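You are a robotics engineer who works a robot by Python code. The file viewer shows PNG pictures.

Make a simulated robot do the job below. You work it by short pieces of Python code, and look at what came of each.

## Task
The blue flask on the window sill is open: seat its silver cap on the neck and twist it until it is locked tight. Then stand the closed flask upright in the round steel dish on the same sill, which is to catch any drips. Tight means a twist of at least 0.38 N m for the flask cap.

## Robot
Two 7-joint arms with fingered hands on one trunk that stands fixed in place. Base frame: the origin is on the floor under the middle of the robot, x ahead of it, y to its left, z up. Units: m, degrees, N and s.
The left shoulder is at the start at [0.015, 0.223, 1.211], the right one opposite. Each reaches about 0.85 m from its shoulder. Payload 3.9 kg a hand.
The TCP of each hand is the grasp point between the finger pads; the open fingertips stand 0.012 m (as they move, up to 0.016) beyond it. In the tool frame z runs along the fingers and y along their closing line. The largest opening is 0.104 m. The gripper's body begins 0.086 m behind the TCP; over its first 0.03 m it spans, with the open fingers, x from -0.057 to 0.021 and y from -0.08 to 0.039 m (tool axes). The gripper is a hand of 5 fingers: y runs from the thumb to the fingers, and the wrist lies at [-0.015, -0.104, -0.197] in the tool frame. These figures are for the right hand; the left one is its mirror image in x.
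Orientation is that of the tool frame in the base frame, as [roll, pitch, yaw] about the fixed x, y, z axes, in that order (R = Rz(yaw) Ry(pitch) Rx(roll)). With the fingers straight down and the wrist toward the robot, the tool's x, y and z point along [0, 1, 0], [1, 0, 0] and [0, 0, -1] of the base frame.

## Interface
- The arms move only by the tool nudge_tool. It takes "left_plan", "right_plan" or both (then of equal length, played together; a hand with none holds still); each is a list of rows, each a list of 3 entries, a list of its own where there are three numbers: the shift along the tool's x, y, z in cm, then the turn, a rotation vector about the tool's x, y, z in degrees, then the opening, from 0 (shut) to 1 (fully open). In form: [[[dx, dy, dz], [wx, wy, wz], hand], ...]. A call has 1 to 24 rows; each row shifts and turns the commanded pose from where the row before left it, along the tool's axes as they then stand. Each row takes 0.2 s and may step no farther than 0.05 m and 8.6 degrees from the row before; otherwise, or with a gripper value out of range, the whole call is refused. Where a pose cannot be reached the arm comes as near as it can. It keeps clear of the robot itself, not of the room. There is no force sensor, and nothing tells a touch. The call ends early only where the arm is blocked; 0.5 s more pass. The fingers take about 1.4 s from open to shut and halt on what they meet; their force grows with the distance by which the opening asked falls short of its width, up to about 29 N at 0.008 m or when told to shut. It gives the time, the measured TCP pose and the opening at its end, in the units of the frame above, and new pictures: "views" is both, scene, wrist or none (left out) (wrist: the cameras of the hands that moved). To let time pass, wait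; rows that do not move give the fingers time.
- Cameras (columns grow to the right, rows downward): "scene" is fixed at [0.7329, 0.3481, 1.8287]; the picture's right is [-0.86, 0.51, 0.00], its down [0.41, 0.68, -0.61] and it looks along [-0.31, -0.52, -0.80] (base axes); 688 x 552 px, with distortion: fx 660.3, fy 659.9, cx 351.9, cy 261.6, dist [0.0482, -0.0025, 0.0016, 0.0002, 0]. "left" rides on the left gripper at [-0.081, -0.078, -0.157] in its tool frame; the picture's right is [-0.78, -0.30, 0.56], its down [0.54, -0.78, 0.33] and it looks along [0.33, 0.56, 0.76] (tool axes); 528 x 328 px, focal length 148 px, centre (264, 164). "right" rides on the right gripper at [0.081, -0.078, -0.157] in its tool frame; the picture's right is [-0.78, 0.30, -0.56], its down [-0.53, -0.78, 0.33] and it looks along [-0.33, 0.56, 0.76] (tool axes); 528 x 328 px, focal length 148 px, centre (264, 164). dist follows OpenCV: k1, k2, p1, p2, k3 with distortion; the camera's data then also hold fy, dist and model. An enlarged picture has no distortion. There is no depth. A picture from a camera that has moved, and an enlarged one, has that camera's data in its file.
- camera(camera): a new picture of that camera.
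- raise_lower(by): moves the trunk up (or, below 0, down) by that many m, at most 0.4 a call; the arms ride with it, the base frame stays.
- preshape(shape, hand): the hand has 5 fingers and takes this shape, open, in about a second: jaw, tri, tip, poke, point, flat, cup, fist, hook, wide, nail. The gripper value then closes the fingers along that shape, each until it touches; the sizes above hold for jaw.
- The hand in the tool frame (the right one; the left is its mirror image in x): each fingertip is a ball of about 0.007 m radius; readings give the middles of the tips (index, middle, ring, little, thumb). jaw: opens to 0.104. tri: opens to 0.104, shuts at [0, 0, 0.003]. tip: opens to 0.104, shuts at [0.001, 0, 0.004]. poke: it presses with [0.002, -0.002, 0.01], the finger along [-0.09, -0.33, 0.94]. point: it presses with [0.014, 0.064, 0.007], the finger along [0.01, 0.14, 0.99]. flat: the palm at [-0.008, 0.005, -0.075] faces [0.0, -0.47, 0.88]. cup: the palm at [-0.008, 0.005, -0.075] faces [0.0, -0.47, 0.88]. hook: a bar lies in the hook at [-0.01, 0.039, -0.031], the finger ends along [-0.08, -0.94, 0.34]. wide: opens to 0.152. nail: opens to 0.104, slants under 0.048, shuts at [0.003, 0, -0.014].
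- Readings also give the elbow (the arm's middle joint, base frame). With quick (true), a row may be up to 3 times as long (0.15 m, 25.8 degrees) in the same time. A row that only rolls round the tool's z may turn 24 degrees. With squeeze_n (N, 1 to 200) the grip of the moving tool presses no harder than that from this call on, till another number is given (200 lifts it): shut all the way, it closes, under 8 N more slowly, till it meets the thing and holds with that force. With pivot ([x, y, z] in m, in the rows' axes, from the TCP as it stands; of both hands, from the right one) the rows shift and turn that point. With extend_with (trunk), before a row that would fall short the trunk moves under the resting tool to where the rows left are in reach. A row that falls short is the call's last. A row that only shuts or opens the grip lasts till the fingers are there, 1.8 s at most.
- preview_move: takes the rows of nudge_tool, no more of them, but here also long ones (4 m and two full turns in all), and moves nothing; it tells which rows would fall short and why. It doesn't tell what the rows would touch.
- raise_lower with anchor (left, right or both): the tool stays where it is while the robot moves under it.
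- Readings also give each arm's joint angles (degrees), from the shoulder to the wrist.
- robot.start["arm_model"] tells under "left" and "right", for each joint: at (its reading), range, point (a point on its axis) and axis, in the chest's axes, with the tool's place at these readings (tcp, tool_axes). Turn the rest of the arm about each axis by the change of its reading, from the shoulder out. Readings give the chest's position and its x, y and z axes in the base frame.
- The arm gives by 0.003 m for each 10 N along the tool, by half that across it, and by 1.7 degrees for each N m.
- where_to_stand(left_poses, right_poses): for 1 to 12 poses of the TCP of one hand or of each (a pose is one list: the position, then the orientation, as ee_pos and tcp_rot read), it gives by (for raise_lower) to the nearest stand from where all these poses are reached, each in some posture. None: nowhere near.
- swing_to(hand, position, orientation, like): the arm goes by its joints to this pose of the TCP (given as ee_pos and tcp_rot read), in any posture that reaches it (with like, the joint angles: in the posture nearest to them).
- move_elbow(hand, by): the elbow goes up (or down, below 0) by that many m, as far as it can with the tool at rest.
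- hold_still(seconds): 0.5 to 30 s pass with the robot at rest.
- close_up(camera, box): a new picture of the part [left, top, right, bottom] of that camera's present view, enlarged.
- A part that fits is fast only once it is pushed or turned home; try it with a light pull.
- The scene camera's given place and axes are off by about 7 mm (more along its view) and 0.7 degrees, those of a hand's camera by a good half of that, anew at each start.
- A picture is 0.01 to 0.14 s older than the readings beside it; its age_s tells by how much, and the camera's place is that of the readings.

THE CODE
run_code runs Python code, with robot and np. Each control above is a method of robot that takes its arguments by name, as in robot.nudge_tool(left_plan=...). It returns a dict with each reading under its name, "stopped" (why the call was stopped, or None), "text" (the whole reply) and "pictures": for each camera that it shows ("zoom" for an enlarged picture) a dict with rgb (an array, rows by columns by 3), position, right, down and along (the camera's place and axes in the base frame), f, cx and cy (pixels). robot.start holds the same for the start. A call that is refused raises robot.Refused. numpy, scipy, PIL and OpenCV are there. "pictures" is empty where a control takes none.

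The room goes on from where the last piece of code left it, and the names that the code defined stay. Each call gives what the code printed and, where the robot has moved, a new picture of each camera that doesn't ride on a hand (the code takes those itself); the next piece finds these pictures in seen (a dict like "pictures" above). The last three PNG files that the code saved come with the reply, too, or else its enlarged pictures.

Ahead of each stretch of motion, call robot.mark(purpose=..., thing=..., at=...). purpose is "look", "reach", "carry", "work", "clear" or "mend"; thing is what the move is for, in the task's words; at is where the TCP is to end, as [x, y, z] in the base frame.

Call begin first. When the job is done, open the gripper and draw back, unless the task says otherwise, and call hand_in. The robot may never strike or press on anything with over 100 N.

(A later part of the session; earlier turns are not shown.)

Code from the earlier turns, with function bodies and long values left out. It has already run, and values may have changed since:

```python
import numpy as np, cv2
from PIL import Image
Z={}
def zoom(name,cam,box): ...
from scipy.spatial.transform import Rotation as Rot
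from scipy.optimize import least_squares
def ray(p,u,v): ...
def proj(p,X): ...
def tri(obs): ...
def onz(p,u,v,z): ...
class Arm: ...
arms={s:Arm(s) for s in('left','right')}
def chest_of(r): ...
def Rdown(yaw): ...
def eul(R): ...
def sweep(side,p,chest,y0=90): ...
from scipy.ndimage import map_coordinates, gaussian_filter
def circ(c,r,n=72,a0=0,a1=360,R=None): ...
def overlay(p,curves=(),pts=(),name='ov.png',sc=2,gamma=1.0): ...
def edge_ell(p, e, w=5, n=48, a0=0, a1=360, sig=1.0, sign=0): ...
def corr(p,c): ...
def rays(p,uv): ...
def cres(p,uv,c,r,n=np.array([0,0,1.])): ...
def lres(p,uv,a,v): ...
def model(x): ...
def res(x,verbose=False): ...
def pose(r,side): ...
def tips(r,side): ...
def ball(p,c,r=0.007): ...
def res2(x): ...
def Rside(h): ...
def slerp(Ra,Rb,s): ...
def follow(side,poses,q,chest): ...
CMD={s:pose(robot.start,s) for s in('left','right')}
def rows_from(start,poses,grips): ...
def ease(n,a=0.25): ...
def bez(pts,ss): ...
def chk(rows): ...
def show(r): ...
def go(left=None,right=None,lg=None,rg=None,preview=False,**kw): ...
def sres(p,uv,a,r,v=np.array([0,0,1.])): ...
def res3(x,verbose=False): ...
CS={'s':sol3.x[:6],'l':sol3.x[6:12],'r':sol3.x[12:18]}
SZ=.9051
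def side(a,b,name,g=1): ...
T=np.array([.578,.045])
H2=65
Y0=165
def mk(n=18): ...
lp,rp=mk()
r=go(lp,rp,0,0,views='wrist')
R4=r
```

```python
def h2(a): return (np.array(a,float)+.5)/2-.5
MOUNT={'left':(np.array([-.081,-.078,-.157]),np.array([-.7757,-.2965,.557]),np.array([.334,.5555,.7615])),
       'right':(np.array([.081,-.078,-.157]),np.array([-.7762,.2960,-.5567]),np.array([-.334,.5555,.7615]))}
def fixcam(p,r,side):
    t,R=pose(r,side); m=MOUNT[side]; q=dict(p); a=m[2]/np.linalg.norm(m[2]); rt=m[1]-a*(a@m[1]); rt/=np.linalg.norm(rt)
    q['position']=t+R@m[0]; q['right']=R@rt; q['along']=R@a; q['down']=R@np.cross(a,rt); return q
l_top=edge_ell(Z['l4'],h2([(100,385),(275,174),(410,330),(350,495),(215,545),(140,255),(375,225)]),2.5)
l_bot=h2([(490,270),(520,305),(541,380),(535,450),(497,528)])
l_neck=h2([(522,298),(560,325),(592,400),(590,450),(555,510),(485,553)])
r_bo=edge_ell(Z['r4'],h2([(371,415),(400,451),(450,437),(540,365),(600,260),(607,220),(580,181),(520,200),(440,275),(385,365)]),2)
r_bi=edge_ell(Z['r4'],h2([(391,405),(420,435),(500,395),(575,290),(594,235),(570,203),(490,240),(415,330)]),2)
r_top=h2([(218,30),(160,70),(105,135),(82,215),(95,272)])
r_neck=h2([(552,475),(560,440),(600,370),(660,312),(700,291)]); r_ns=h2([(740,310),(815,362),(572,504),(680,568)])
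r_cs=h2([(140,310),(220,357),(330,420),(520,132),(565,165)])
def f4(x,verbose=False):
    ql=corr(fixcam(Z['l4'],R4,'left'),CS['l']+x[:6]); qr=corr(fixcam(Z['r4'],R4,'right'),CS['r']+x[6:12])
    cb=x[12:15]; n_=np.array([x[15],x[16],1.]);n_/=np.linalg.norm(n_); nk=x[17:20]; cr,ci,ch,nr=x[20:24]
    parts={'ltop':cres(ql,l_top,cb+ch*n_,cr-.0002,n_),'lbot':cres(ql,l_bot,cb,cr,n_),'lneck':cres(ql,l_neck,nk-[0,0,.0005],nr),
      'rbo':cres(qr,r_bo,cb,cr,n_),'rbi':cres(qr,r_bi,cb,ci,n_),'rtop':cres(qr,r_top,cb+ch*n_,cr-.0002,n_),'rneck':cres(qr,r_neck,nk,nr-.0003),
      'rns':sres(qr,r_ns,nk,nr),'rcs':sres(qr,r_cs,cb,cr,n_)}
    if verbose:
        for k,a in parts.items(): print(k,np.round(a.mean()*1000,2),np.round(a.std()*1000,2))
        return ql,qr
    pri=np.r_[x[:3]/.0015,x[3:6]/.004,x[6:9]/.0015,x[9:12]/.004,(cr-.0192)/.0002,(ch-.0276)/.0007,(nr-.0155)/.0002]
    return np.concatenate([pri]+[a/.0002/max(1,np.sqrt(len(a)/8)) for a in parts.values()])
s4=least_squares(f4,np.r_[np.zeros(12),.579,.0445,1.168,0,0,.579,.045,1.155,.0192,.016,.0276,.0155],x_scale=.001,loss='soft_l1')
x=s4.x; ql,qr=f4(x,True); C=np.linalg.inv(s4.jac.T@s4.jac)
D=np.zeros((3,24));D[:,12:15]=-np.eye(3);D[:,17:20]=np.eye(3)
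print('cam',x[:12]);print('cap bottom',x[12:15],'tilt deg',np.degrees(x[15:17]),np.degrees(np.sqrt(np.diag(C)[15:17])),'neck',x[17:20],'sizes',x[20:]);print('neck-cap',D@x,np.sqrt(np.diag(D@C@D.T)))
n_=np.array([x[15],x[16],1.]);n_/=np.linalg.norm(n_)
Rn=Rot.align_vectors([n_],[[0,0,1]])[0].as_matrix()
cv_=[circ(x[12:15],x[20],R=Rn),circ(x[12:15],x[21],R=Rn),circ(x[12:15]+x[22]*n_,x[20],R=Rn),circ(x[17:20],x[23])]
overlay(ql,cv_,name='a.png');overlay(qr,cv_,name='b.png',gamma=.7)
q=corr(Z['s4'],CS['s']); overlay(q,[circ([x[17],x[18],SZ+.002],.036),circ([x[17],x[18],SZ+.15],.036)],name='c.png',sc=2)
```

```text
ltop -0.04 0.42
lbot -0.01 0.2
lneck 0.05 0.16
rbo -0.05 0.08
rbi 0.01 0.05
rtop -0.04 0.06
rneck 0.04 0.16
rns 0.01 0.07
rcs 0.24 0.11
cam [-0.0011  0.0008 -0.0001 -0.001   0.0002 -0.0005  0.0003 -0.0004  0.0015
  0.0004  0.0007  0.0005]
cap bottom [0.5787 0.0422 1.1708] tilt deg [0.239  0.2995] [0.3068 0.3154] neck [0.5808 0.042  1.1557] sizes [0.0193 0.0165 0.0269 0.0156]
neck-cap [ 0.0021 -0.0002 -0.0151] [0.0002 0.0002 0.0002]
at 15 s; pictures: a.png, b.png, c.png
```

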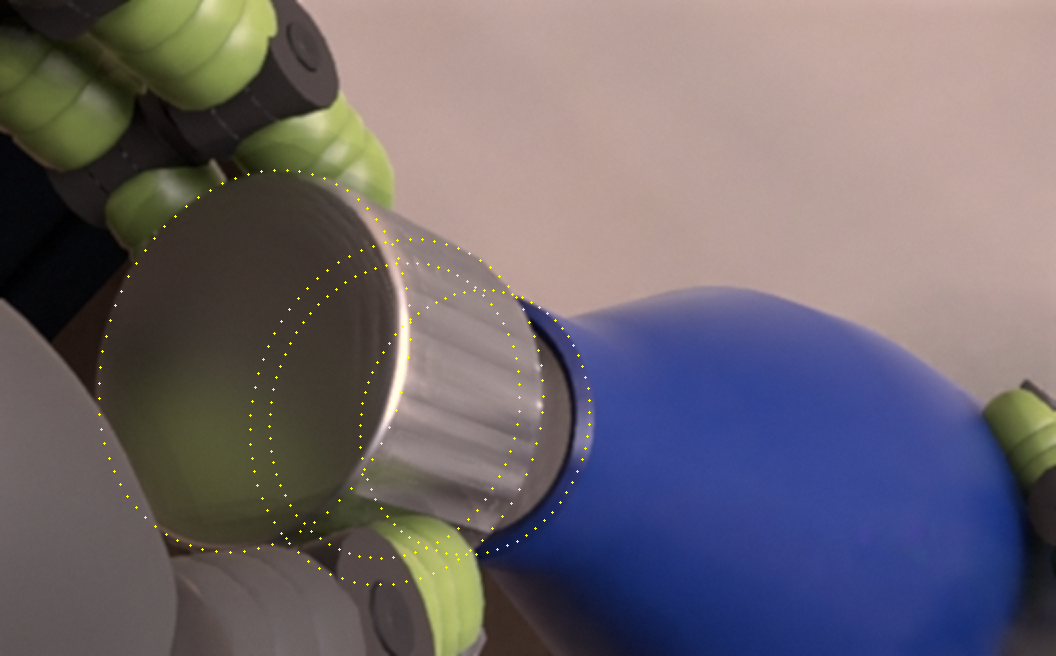

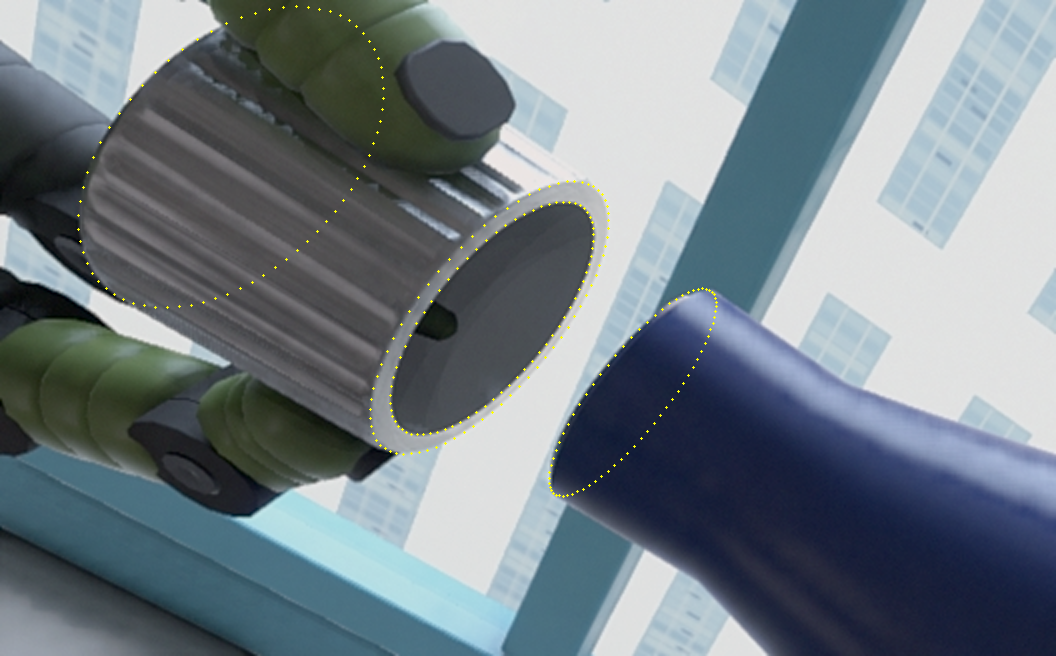

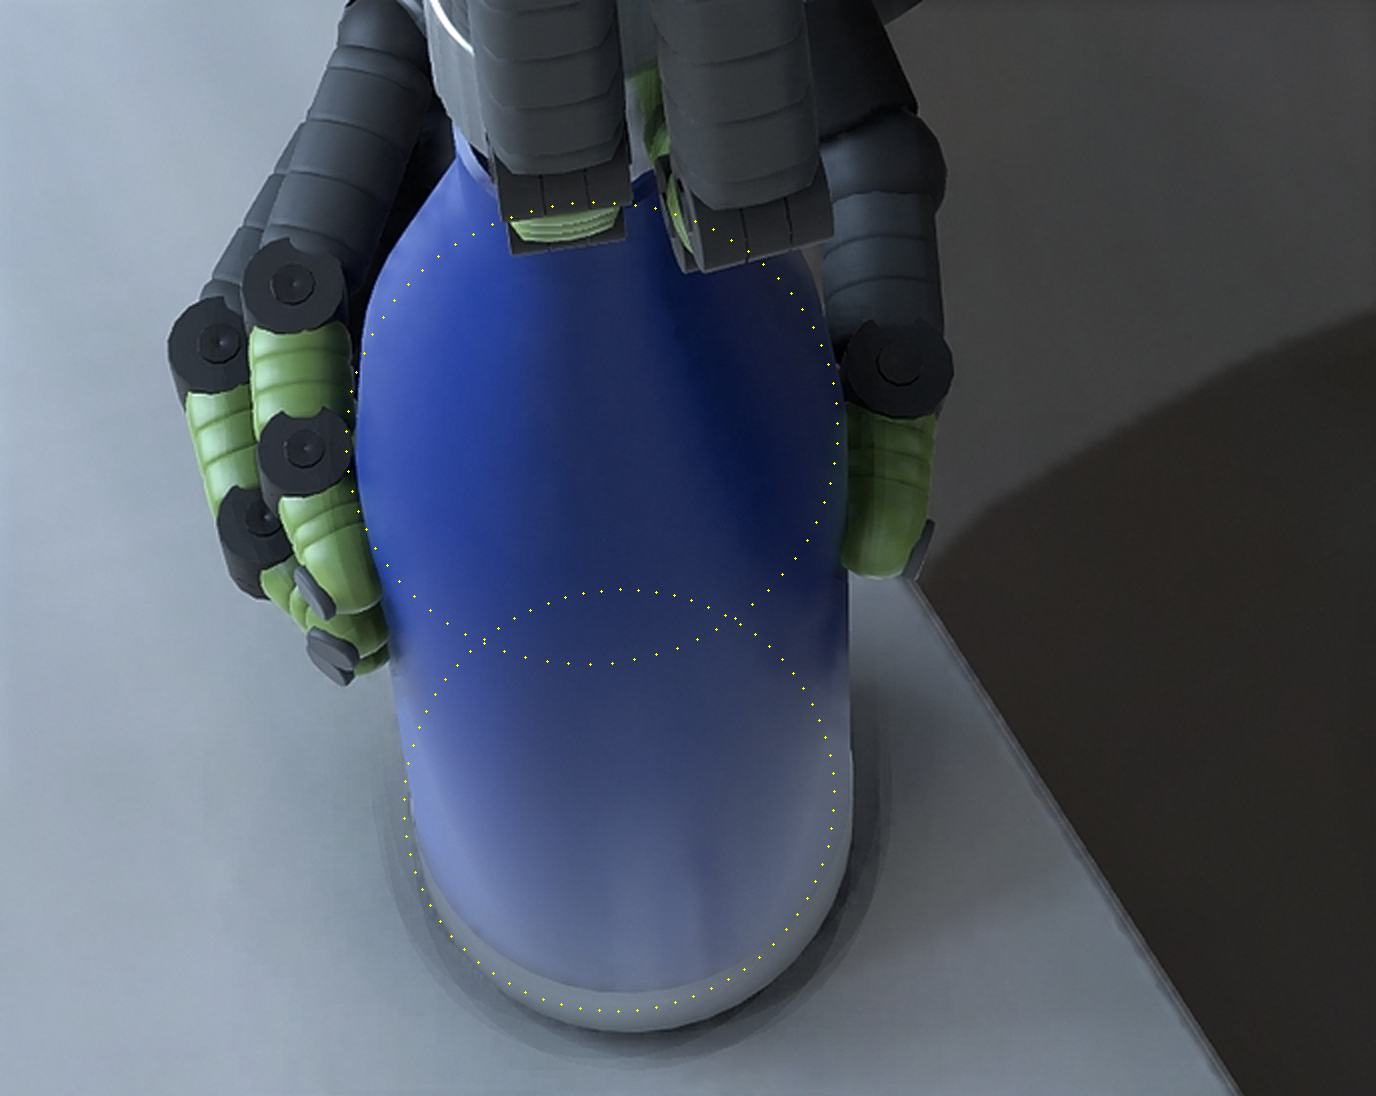

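```python
p,R=CMD['left']
robot.mark(purpose='carry',thing='silver cap onto the neck',at=[float(a) for a in p+[.0021,-.0002,-.020]])
lp=[(p+[.0021*a,-.0002*a,-d],R) for a,d in((.7,.003),(1,.008),(1,.013),(1,.017),(1,.020))]
r=go(lp,None,0); R5=r
def look(tag,g=.7):
    import io,contextlib
    with contextlib.redirect_stdout(io.StringIO()):
        zoom('l'+tag,'left',[236,158,324,213]); zoom('r'+tag,'right',[115,88,215,160])
    overlay(Z['l'+tag],name='a.png');overlay(Z['r'+tag],name='b.png',gamma=g)
look('5'); print(r['left_fingertips'])
```

```text
{'left_plan': (np.float64(0.5), np.float64(0.0), 5)}
stopped None t 16.6
left [0.5803, 0.0439, 1.1694] [179.7, 0.2, 165.2] w 0.0262 err mm [ 0.2 -0.9  2.4] deg [ 0.24 -0.27  0.2 ] q [111.9, -10.3, -102.3, 35.4, 79.8, -114.0, 110.6]
right [0.581, 0.048, 1.0312] [93.5, -89.8, 151.2] w 0.0565 err mm [ 1.3 -0.6  1.6] deg [-0.1  -0.18 -0.3 ] q [20.3, -4.0, -21.0, 95.7, -164.7, 25.3, -100.9]
[[-0.0088, 0.0203, 0.0027], [0.0088, 0.0208, 0.0034], [0.0249, -0.0046, -0.0643], [0.0364, -0.0063, -0.0716], [-0.0006, -0.0249, 0.0028]]
at 17 s; pictures: scene, r5.png, a.png, b.png
```

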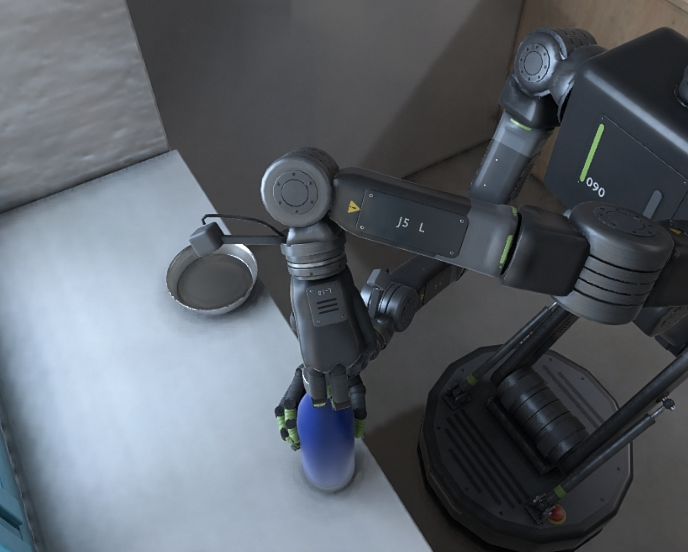

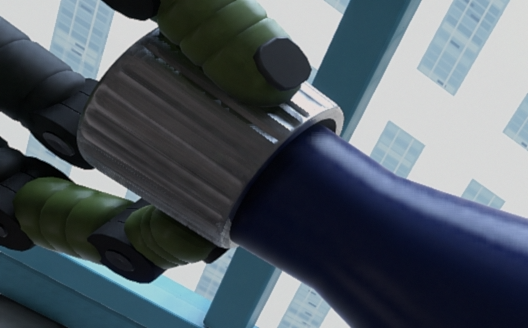

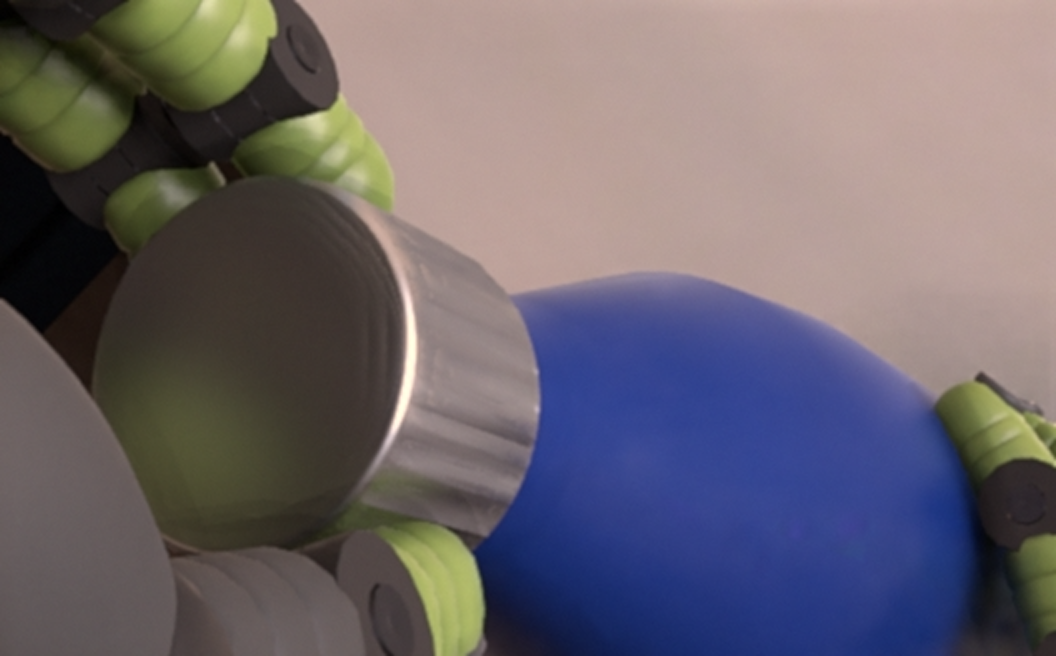

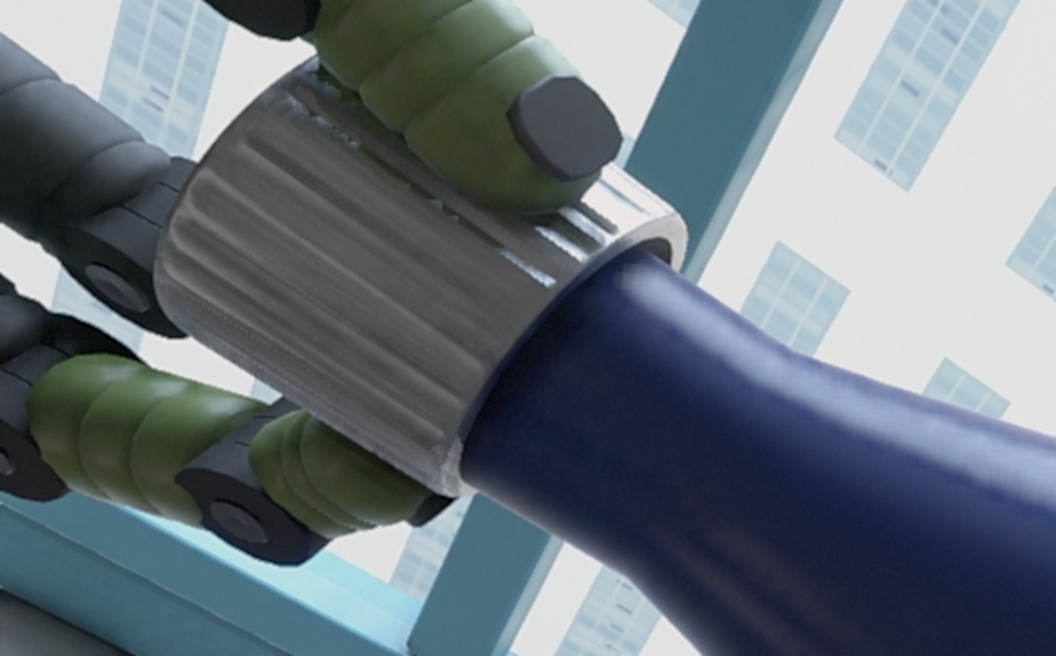

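```python
import io,contextlib
def qzoom(*a):
    with contextlib.redirect_stdout(io.StringIO()): return zoom(*a)
qzoom('r5n','right',[135,105,223,160])
Image.fromarray(cv2.resize(side('r4_neck','r5n',0,.5),None,fx=1.5,fy=1.5,interpolation=cv2.INTER_CUBIC)).save('c.png')
qr5=dict(qr); 
for k in('f','cx','cy','rgb'): qr5[k]=Z['r5'][k]
bo=h2([(443,497),(462,494),(686,245),(684,222),(670,211),(610,243),(560,287)])
bi=h2([(672,255),(668,240),(650,239),(600,266),(545,318),(500,368),(470,425)])
tp=h2([(312,58),(240,110),(185,185),(157,260),(165,315)]); cs_=h2([(200,345),(300,408),(420,483),(615,165),(660,198)])
ns=h2([(680,277),(780,345),(480,494),(600,563)])
def f5(y):
    cb=y[:3]; n_=np.array([y[3],y[4],1.]);n_/=np.linalg.norm(n_)
    return np.r_[cres(qr5,bo[:5],cb,.0193,n_),cres(qr5,bi,cb,.0165,n_),cres(qr5,tp,cb+.0269*n_,.0191,n_),sres(qr5,cs_,cb,.0195,n_)]/.0002
s5=least_squares(f5,[.5808,.042,1.154,0,0],x_scale=.001); print(s5.x[:3]-x[17:20],np.degrees(s5.x[3:]),s5.fun)
print('neck',sres(qr5,ns,x[17:20],.0156)*1000)
y=s5.x; n_=np.array([y[3],y[4],1.]);n_/=np.linalg.norm(n_); Rn=Rot.align_vectors([n_],[[0,0,1]])[0].as_matrix()
overlay(qr5,[circ(y[:3],.0193,R=Rn),circ(y[:3],.0165,R=Rn),circ(y[:3]+.0269*n_,.0193,R=Rn),circ(x[17:20],.0156)],name='b.png',gamma=.6)
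```

```text
[-0.0001 -0.0007 -0.0009] [ 1.0459 -2.6014] [ 1.1613 -1.444  -0.044  -0.487   1.876   0.523   0.0988 -1.0546 -0.1099
 -0.1086  1.1928 -0.3904 -0.7221  0.5965 -0.6412 -1.3585  0.0525  0.6442
  0.6377  0.3742  0.3034  0.6353]
neck [-1.2753 -1.3633  1.3295  1.2498]
at 17 s; pictures: r5n.png, c.png, b.png
```

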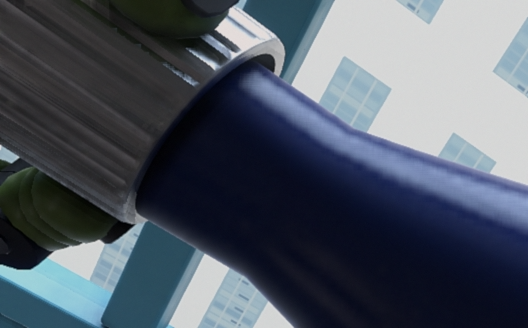

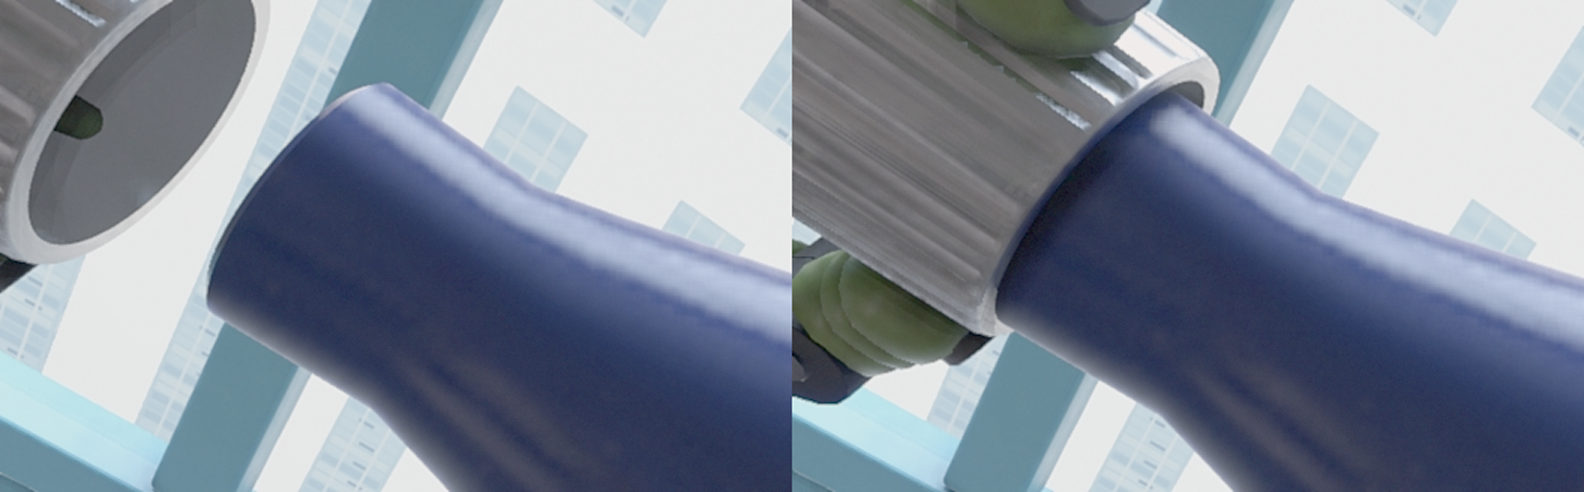

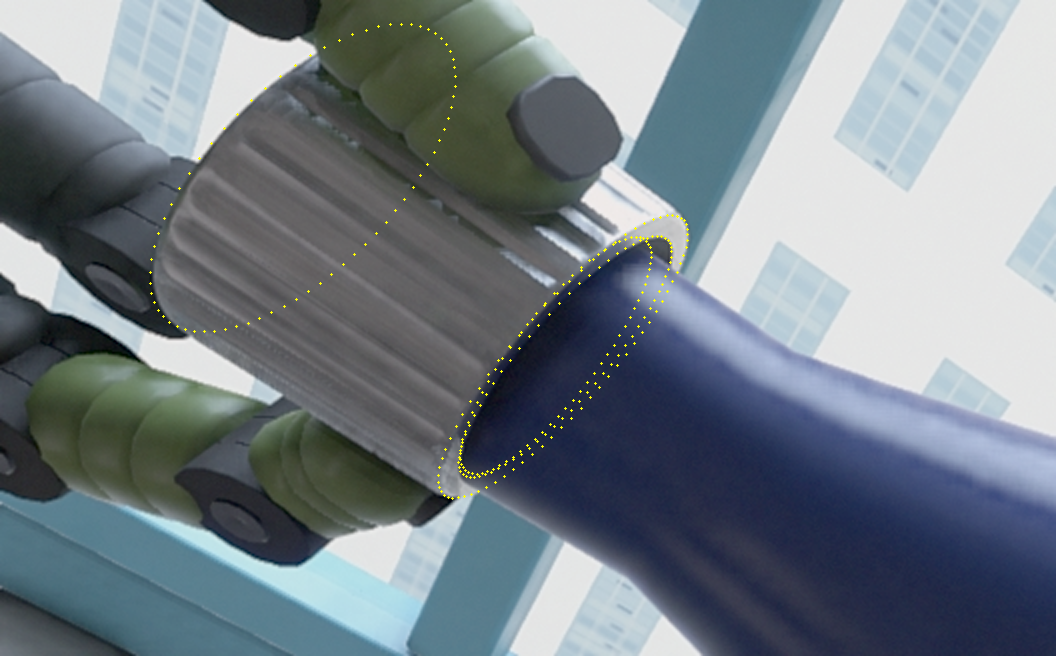

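```python
def blue_edge(p,starts,thr=None):
    im=p['rgb'].astype(float); b=gaussian_filter(im[...,2]-im[...,0],.7); out=[]
    for (u,v_),(du,dv) in starts:
        s=np.arange(-10,10,.1); d=np.array([du,dv])/np.hypot(du,dv); q=np.array([u,v_])+s[:,None]*d
        val=map_coordinates(b,[q[:,1],q[:,0]],order=1); g=-np.gradient(gaussian_filter(val,5)); out.append(q[g.argmax()])
    return np.array(out)
def st(pts,c): 
    pts=h2(pts); c=h2(c); return [(a,a-c) for a in pts]
b4=blue_edge(Z['l4'],st([(610,305),(660,293),(720,287),(780,297),(840,318),(900,350),(950,385),(1020,560),(1012,605),(998,635),(520,605),(540,635)],(760,500)))
b5=blue_edge(Z['l5'],st([(550,288),(600,277),(660,272),(720,282),(780,303),(840,335),(900,372),(975,560),(968,600),(952,635),(505,620),(520,640)],(700,490)))
# profile from right camera
qf=dict(qr); 
for k in('f','cx','cy','rgb'): qf[k]=Z['r4_flask'][k]
for uv in [(178,58),(315,101),(352,121),(103,125),(230,233),(285,276)]:
    o,d=rays(qf,uv); d=d[0]; t=((x[17:19]-o[:2])@d[:2])/(d[:2]@d[:2]); X=o+t*d; print(uv,np.linalg.norm(X[:2]-x[17:19]),X[2]-x[19])
def surf_res(p,uv,nk,prof):
    o,d=rays(p,uv); hs=np.linspace(-.25,0,501); rr=np.interp(hs,prof[0],prof[1])
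    t=(nk[2]+hs[None,:]-o[2])/d[:,2:3]; X=o[:2]+t[...,None]*d[:,None,:2]
    return (np.linalg.norm(X-nk[:2],axis=2)-rr).min(1)
def prof_of(a): return ([-.25,a[0],a[1],-.018,0],[.036,.036,a[2],.0156,.0156])
sp=least_squares(lambda a:np.r_[surf_res(ql,b4,x[17:20],prof_of(a))/.0003,(a-[-.1,-.072,.0335])/[.01,.005,.002]],[-.1,-.072,.0335],x_scale=.001); print(sp.x,sp.fun)
r4res=surf_res(ql,b4,x[17:20],prof_of(sp.x))
ql5=dict(ql); ql5['rgb']=Z['l5']['rgb']
dz=0.0164
s6=least_squares(lambda a:(surf_res(ql5,b5,x[17:20]+[a[0],a[1],dz],prof_of(sp.x))-r4res)/.0003,[0,0],x_scale=.001); print('flask shift in left cam frame',s6.x,s6.fun)
s6b=least_squares(lambda a:(surf_res(ql5,b5,x[17:20]+a,prof_of(sp.x))-r4res)/.0003,[0,0,dz],x_scale=.001); print('free z',s6b.x,s6b.fun)
l_top5=edge_ell(Z['l5'],h2([(96,385),(275,178),(415,340),(352,500),(215,549),(138,255),(378,230)]),2.5)
l_bot5=h2([(490,272),(518,305),(539,380),(533,450),(495,530)])
def f7(y,top,bot):
    n_=np.array([y[3],y[4],1.]);n_/=np.linalg.norm(n_)
    return np.r_[cres(ql5,top,y[:3]+.0269*n_,.0191,n_)/.0004,cres(ql5,bot,y[:3],.0193,n_)/.0002,(y[2]-x[14])/.0002]
for top,bot in((l_top,l_bot),(l_top5,l_bot5)):
    s7=least_squares(f7,x[12:17],x_scale=.001,args=(top,bot),loss='soft_l1'); print(s7.x[:3],np.degrees(s7.x[3:]))
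print('neck in that frame',x[17:19]+s6.x)
overlay(Z['l4'],pts=[b4,l_top],name='a.png',sc=1);overlay(Z['l5'],pts=[b5,l_top5],name='b.png',sc=1)
```

```text
(178, 58) 0.01443848330918247 -0.01757061871999044
(315, 101) 0.03152083498970894 -0.06871480318965273
(352, 121) 0.03386675179047505 -0.08650312085791412
(103, 125) 0.020909066740133406 -0.011105934176568022
(230, 233) 0.03283509709092044 -0.06963039815656336
(285, 276) 0.037530844868740525 -0.09804243326030848
[-0.1001 -0.0695  0.0329] [  -0.1415    0.71      0.4095   -0.2964   -0.056    -0.7994   -0.6368
  -78.8299 -112.0472 -103.1134   -1.8491    0.4177   -0.0116    0.4963
   -0.2921]
flask shift in left cam frame [ 0.0004 -0.004 ] [  6.9309   6.079    3.6845  -2.0207  -4.4235  -7.0206  -9.4677  -9.074
  -1.99     3.3453 -10.5402 -13.6707]
free z [-0.0047  0.0071 -0.0011] [ 5.9941  5.1428  3.2942  0.8752  0.0802 -0.8341 -1.2069 -9.8113 -5.6925
 10.0132 -5.7408 -8.9512]
[0.5785 0.0425 1.1708] [ 0.5225 -0.2502]
[0.5782 0.043  1.1709] [ 1.2829 -2.4717]
neck in that frame [0.5812 0.038 ]
at 17 s; pictures: a.png, b.png
```

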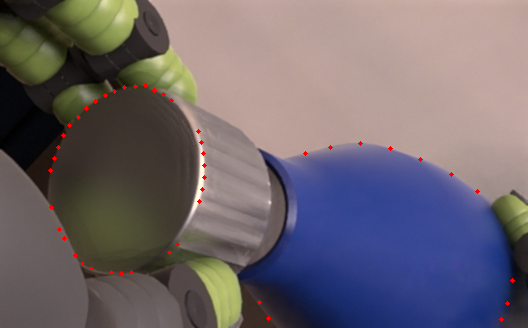

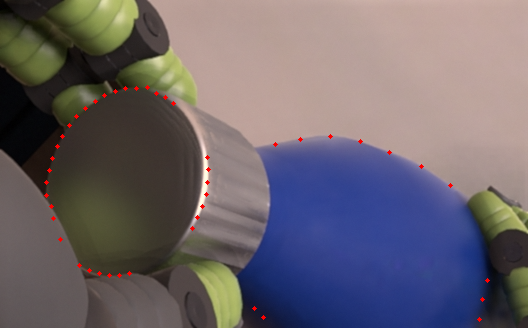

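```python
ii=[0,1,2,3,4,5,6,10,11]
sp=least_squares(lambda a:np.r_[surf_res(ql,b4[ii],x[17:20],prof_of(a))/.0003,(a-[-.1,-.072,.0335])/[.01,.005,.002]],[-.1,-.072,.0335],x_scale=.001); print(sp.x,sp.fun)
r4res=surf_res(ql,b4[ii],x[17:20],prof_of(sp.x))
for dz in(.0155,.016,.017):
    s6=least_squares(lambda a:(surf_res(ql5,b5[ii],x[17:20]+[a[0],a[1],dz],prof_of(sp.x))-r4res)/.0003,[0,0],x_scale=.001); print(dz,'flask shift in left cam frame',s6.x,s6.fun.std(),'neck-cap',x[17:19]+s6.x-[.5784,.0427])
```

```text
[-0.1001 -0.0695  0.0329] [-0.1415  0.7099  0.4094 -0.2963 -0.056  -0.7994 -0.6368 -1.8491  0.4177
 -0.0116  0.4964 -0.2921]
0.0155 flask shift in left cam frame [ 0.0007 -0.0033] 6.234350596018923 neck-cap [ 0.0031 -0.004 ]
0.016 flask shift in left cam frame [ 0.0008 -0.0036] 6.326214454827547 neck-cap [ 0.0032 -0.0043]
0.017 flask shift in left cam frame [ 0.0011 -0.0043] 6.5317543004175525 neck-cap [ 0.0035 -0.005 ]
at 17 s; pictures: none, as the robot has not moved
```

```python
qzoom('l5w','left',[262,176,350,231]); qzoom('s5','scene',[270,370,400,500])
Image.fromarray(cv2.resize(side('l4','l5',0,.6),None,fx=1.5,fy=1.5,interpolation=cv2.INTER_CUBIC)).save('a.png')
overlay(Z['l5w'],name='b.png',gamma=.7)
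Image.fromarray(side('s4','s5',0,.8)).save('c.png')
ii=[0,1,2,3,4,5,6]
r4res=surf_res(ql,b4[ii],x[17:20],prof_of(sp.x))
for dz in(.0155,.016,.017):
    s6=least_squares(lambda a:(surf_res(ql5,b5[ii],x[17:20]+[a[0],a[1],dz],prof_of(sp.x))-r4res)/.0003,[0,0],x_scale=.001); print(dz,'flask shift in left cam frame',s6.x,s6.fun,'neck-cap',x[17:19]+s6.x-[.5784,.0427])
```

```text
0.0155 flask shift in left cam frame [-0.0038  0.0017] [ 0.4885 -0.3627 -0.2985  0.3909 -0.1303  0.054  -0.1399] neck-cap [-0.0014  0.001 ]
0.016 flask shift in left cam frame [-0.0037  0.0014] [ 0.4814 -0.3692 -0.2885  0.4054 -0.115   0.0409 -0.1565] neck-cap [-0.0014  0.0007]
0.017 flask shift in left cam frame [-0.0036  0.0009] [ 0.4643 -0.3872 -0.27    0.4359 -0.0831  0.0193 -0.1859] neck-cap [-0.0012  0.0002]
at 17 s; pictures: a.png, b.png, c.png
```

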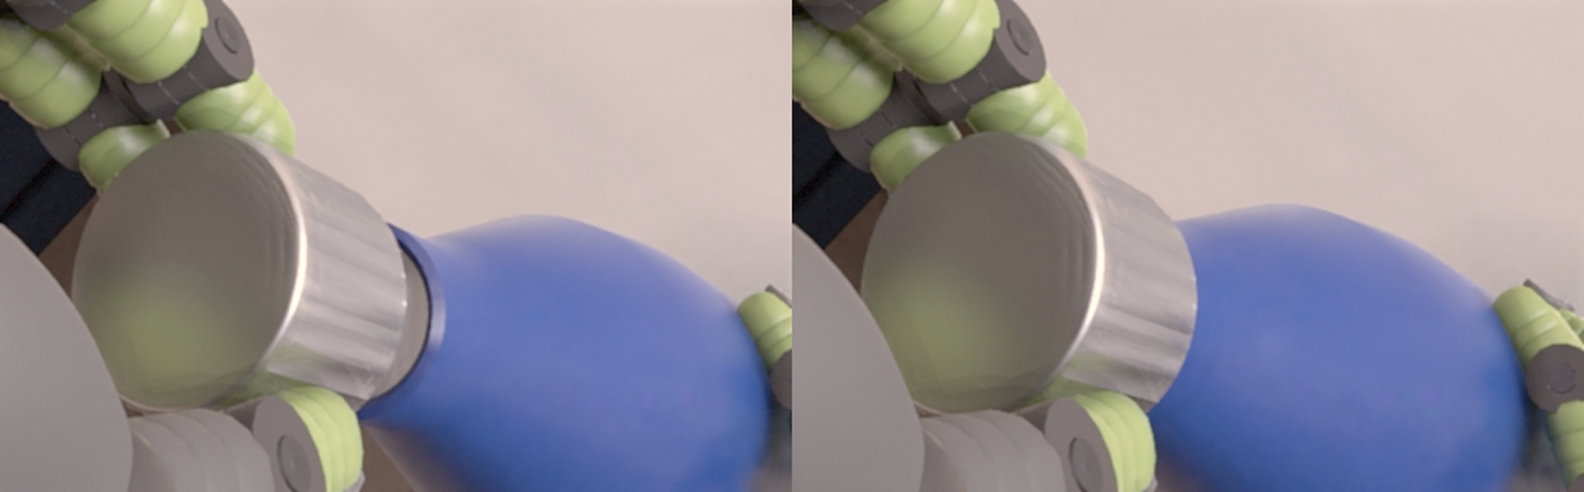

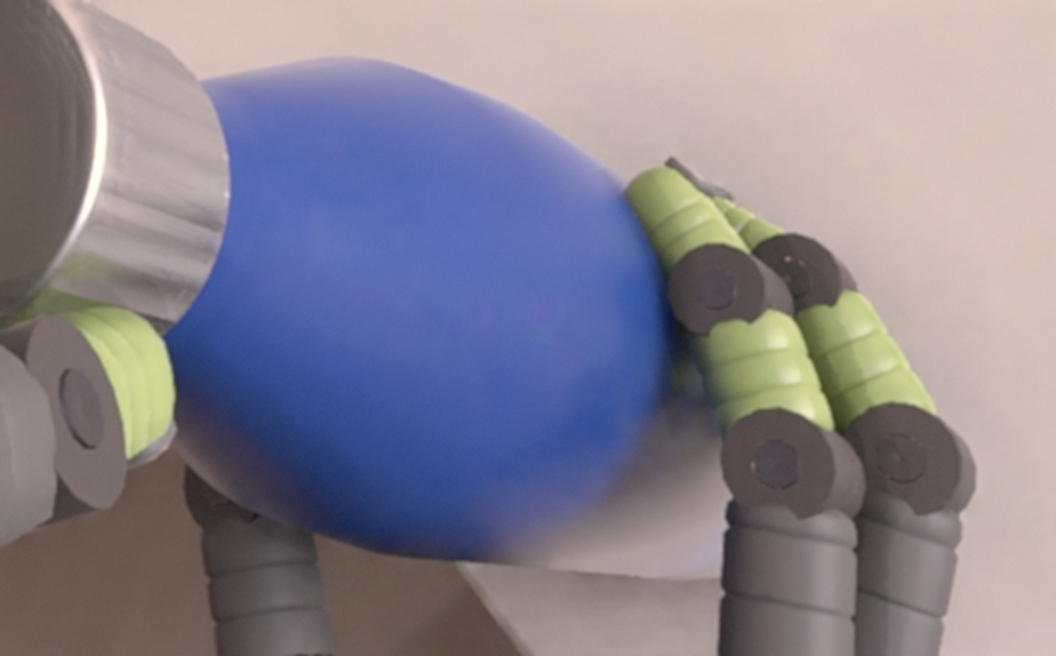

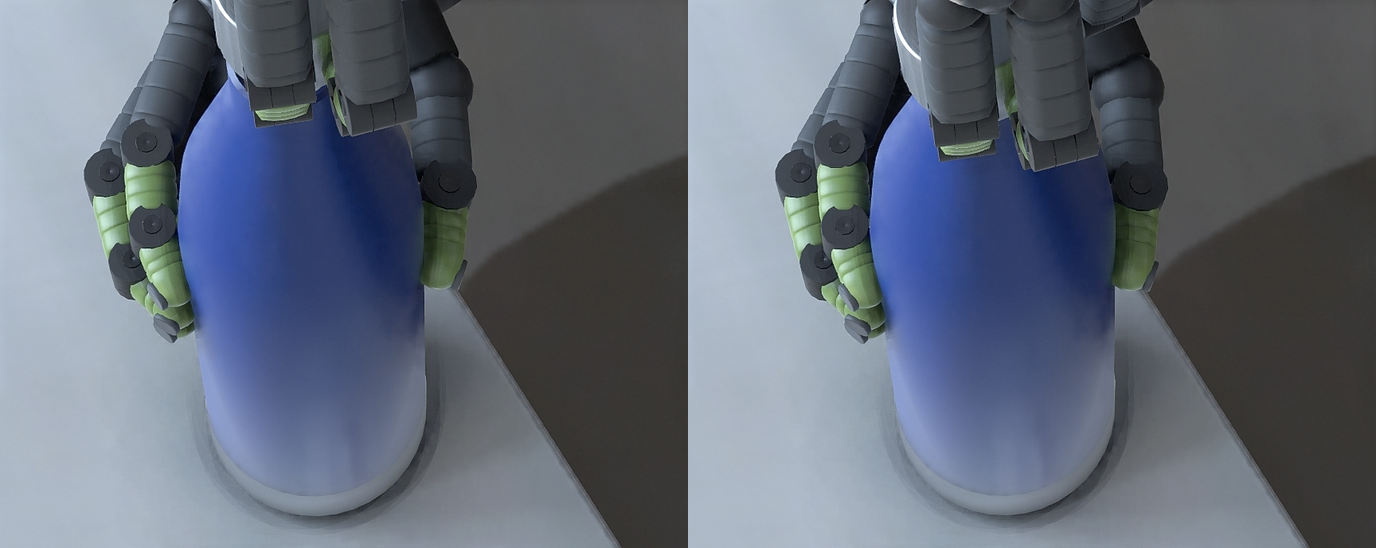

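```python
p,R=CMD['left']
robot.mark(purpose='mend',thing='silver cap, centred on the neck',at=[float(a) for a in p+[-.0009,.001,.0055]])
lp=[(p+[-.0003,.0003,.004],R),(p+[-.0009,.001,.0055],R)]
r=go(lp,None,0); R6=r
look('6'); qzoom('r6','right',[95,78,215,160]); overlay(Z['r6'],name='b.png',gamma=.7); overlay(Z['l6'],name='a.png')
```

```text
{'left_plan': (np.float64(0.4), np.float64(0.0), 2)}
stopped None t 17.1
left [0.5828, 0.0444, 1.1712] [179.9, 0.1, 165.2] w 0.0262 err mm [ 3.6 -1.4 -1.3] deg [ 0.07 -0.12  0.2 ] q [112.0, -10.5, -102.2, 35.0, 79.8, -114.1, 110.2]
right [0.5814, 0.0476, 1.0312] [96.1, -89.9, 148.6] w 0.0565 err mm [ 1.7 -1.   1.6] deg [-0.05 -0.09 -0.3 ] q [20.2, -4.1, -21.0, 95.8, -164.7, 25.5, -100.8]
at 17 s; pictures: scene, r6.png, b.png, a.png
```

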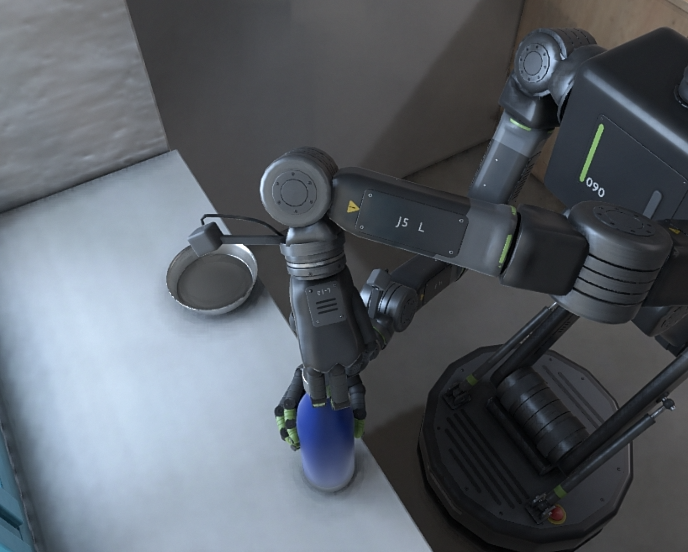

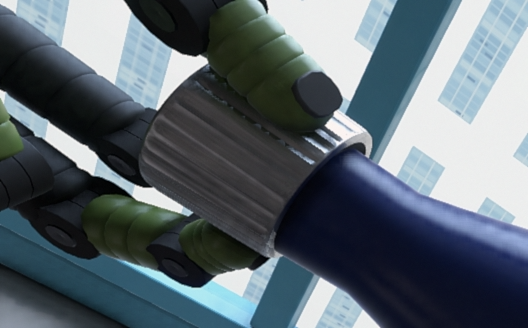

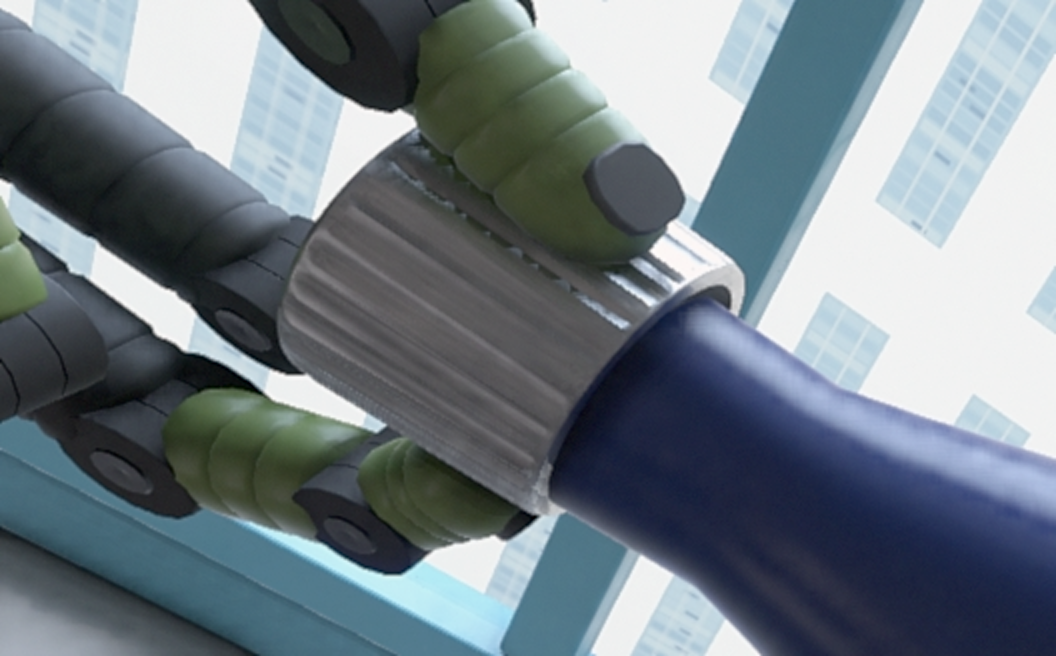

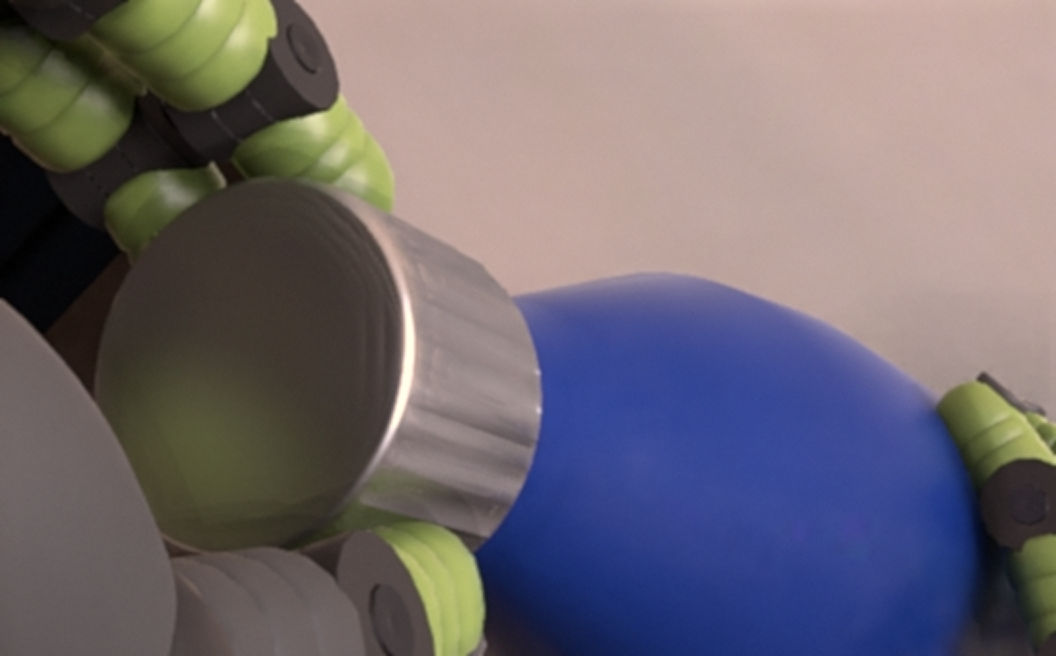

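```python
for k in('l4','l5','l6','r4','r5','r6'): print(k,Z[k]['position'],Z[k]['along'],Z[k]['right'])
for r_ in(R4,R5,R6): print(arms['left'].fk(np.array(r_['left_joint angles']),chest_of(r_))[0],r_['left_ee_pos'],r_['chest position'],r_['chest axes'][2])
qr6=dict(qr); qr6['rgb']=Z['r6']['rgb']
Image.fromarray(cv2.resize((255*(Z['r6']['rgb'][70:290,110:450]/255.)**.55).astype(np.uint8),None,fx=4,fy=4,interpolation=cv2.INTER_CUBIC)).save('a.png')
Image.fromarray(cv2.resize((255*(Z['r4']['rgb'][70:290,110:450]/255.)**.55).astype(np.uint8),None,fx=4,fy=4,interpolation=cv2.INTER_CUBIC)).save('b.png')
b6=blue_edge(Z['l6'],st([(550,288),(600,277),(660,272),(720,282),(780,303),(840,335),(900,372)],(700,490)))
for dz in(.014,.015,.016):
    s6=least_squares(lambda a:(surf_res(ql5,b6,x[17:20]+[a[0],a[1],dz],prof_of(sp.x))-r4res)/.0003,[0,0],x_scale=.001); print(dz,'flask shift in left cam frame',s6.x,s6.fun.std(),'neck-cap',x[17:19]+s6.x-[.5784,.0427])
l_top6=edge_ell(Z['l6'],h2([(98,385),(275,178),(413,340),(352,500),(215,549),(138,255),(378,230)]),2.5)
s7=least_squares(f7,x[12:17],x_scale=.001,args=(l_top6,h2([(490,272),(519,305),(541,380),(534,450),(495,531)])),loss='soft_l1'); print(s7.x[:3],np.degrees(s7.x[3:]))
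```

```text
l4 [ 0.6371 -0.0527  1.344 ] [-0.1795  0.6231 -0.7612] [ 0.6757 -0.4844 -0.5558]
l5 [ 0.6399 -0.0519  1.3268] [-0.1788  0.6245 -0.7603] [ 0.6786 -0.4813 -0.5549]
l6 [ 0.6407 -0.0519  1.3286] [-0.1797  0.6227 -0.7616] [ 0.6764 -0.484  -0.5552]
r4 [ 0.442  -0.0617  1.1119] [ 0.8295  0.4492 -0.3319] [ 0.0321 -0.6317 -0.7746]
r5 [ 0.4426 -0.0598  1.1129] [ 0.8292  0.4497 -0.3319] [ 0.0321 -0.6312 -0.7749]
r6 [ 0.443  -0.0601  1.113 ] [ 0.8291  0.4495 -0.3326] [ 0.0309 -0.6307 -0.7754]
[0.5774 0.0445 1.187 ] [0.579, 0.0445, 1.1858] [-0.0227, -0.0003, 1.2082] [0.0199, -0.0002, 0.9998]
[0.5799 0.0445 1.1724] [0.5803, 0.0439, 1.1694] [-0.024, -0.0005, 1.2107] [0.0191, 0.0002, 0.9998]
[0.5811 0.0439 1.1732] [0.5828, 0.0444, 1.1712] [-0.0224, -0.0003, 1.2104] [0.0197, 0.0, 0.9998]
0.014 flask shift in left cam frame [-0.0037  0.0019] 0.20503070731071696 neck-cap [-0.0013  0.0012]
0.015 flask shift in left cam frame [-0.0036  0.0014] 0.20706858714676896 neck-cap [-0.0012  0.0007]
0.016 flask shift in left cam frame [-0.0035  0.0009] 0.21176347164341333 neck-cap [-0.0011  0.0002]
[0.5783 0.0426 1.1709] [ 1.1487 -1.7412]
at 17 s; pictures: a.png, b.png
```

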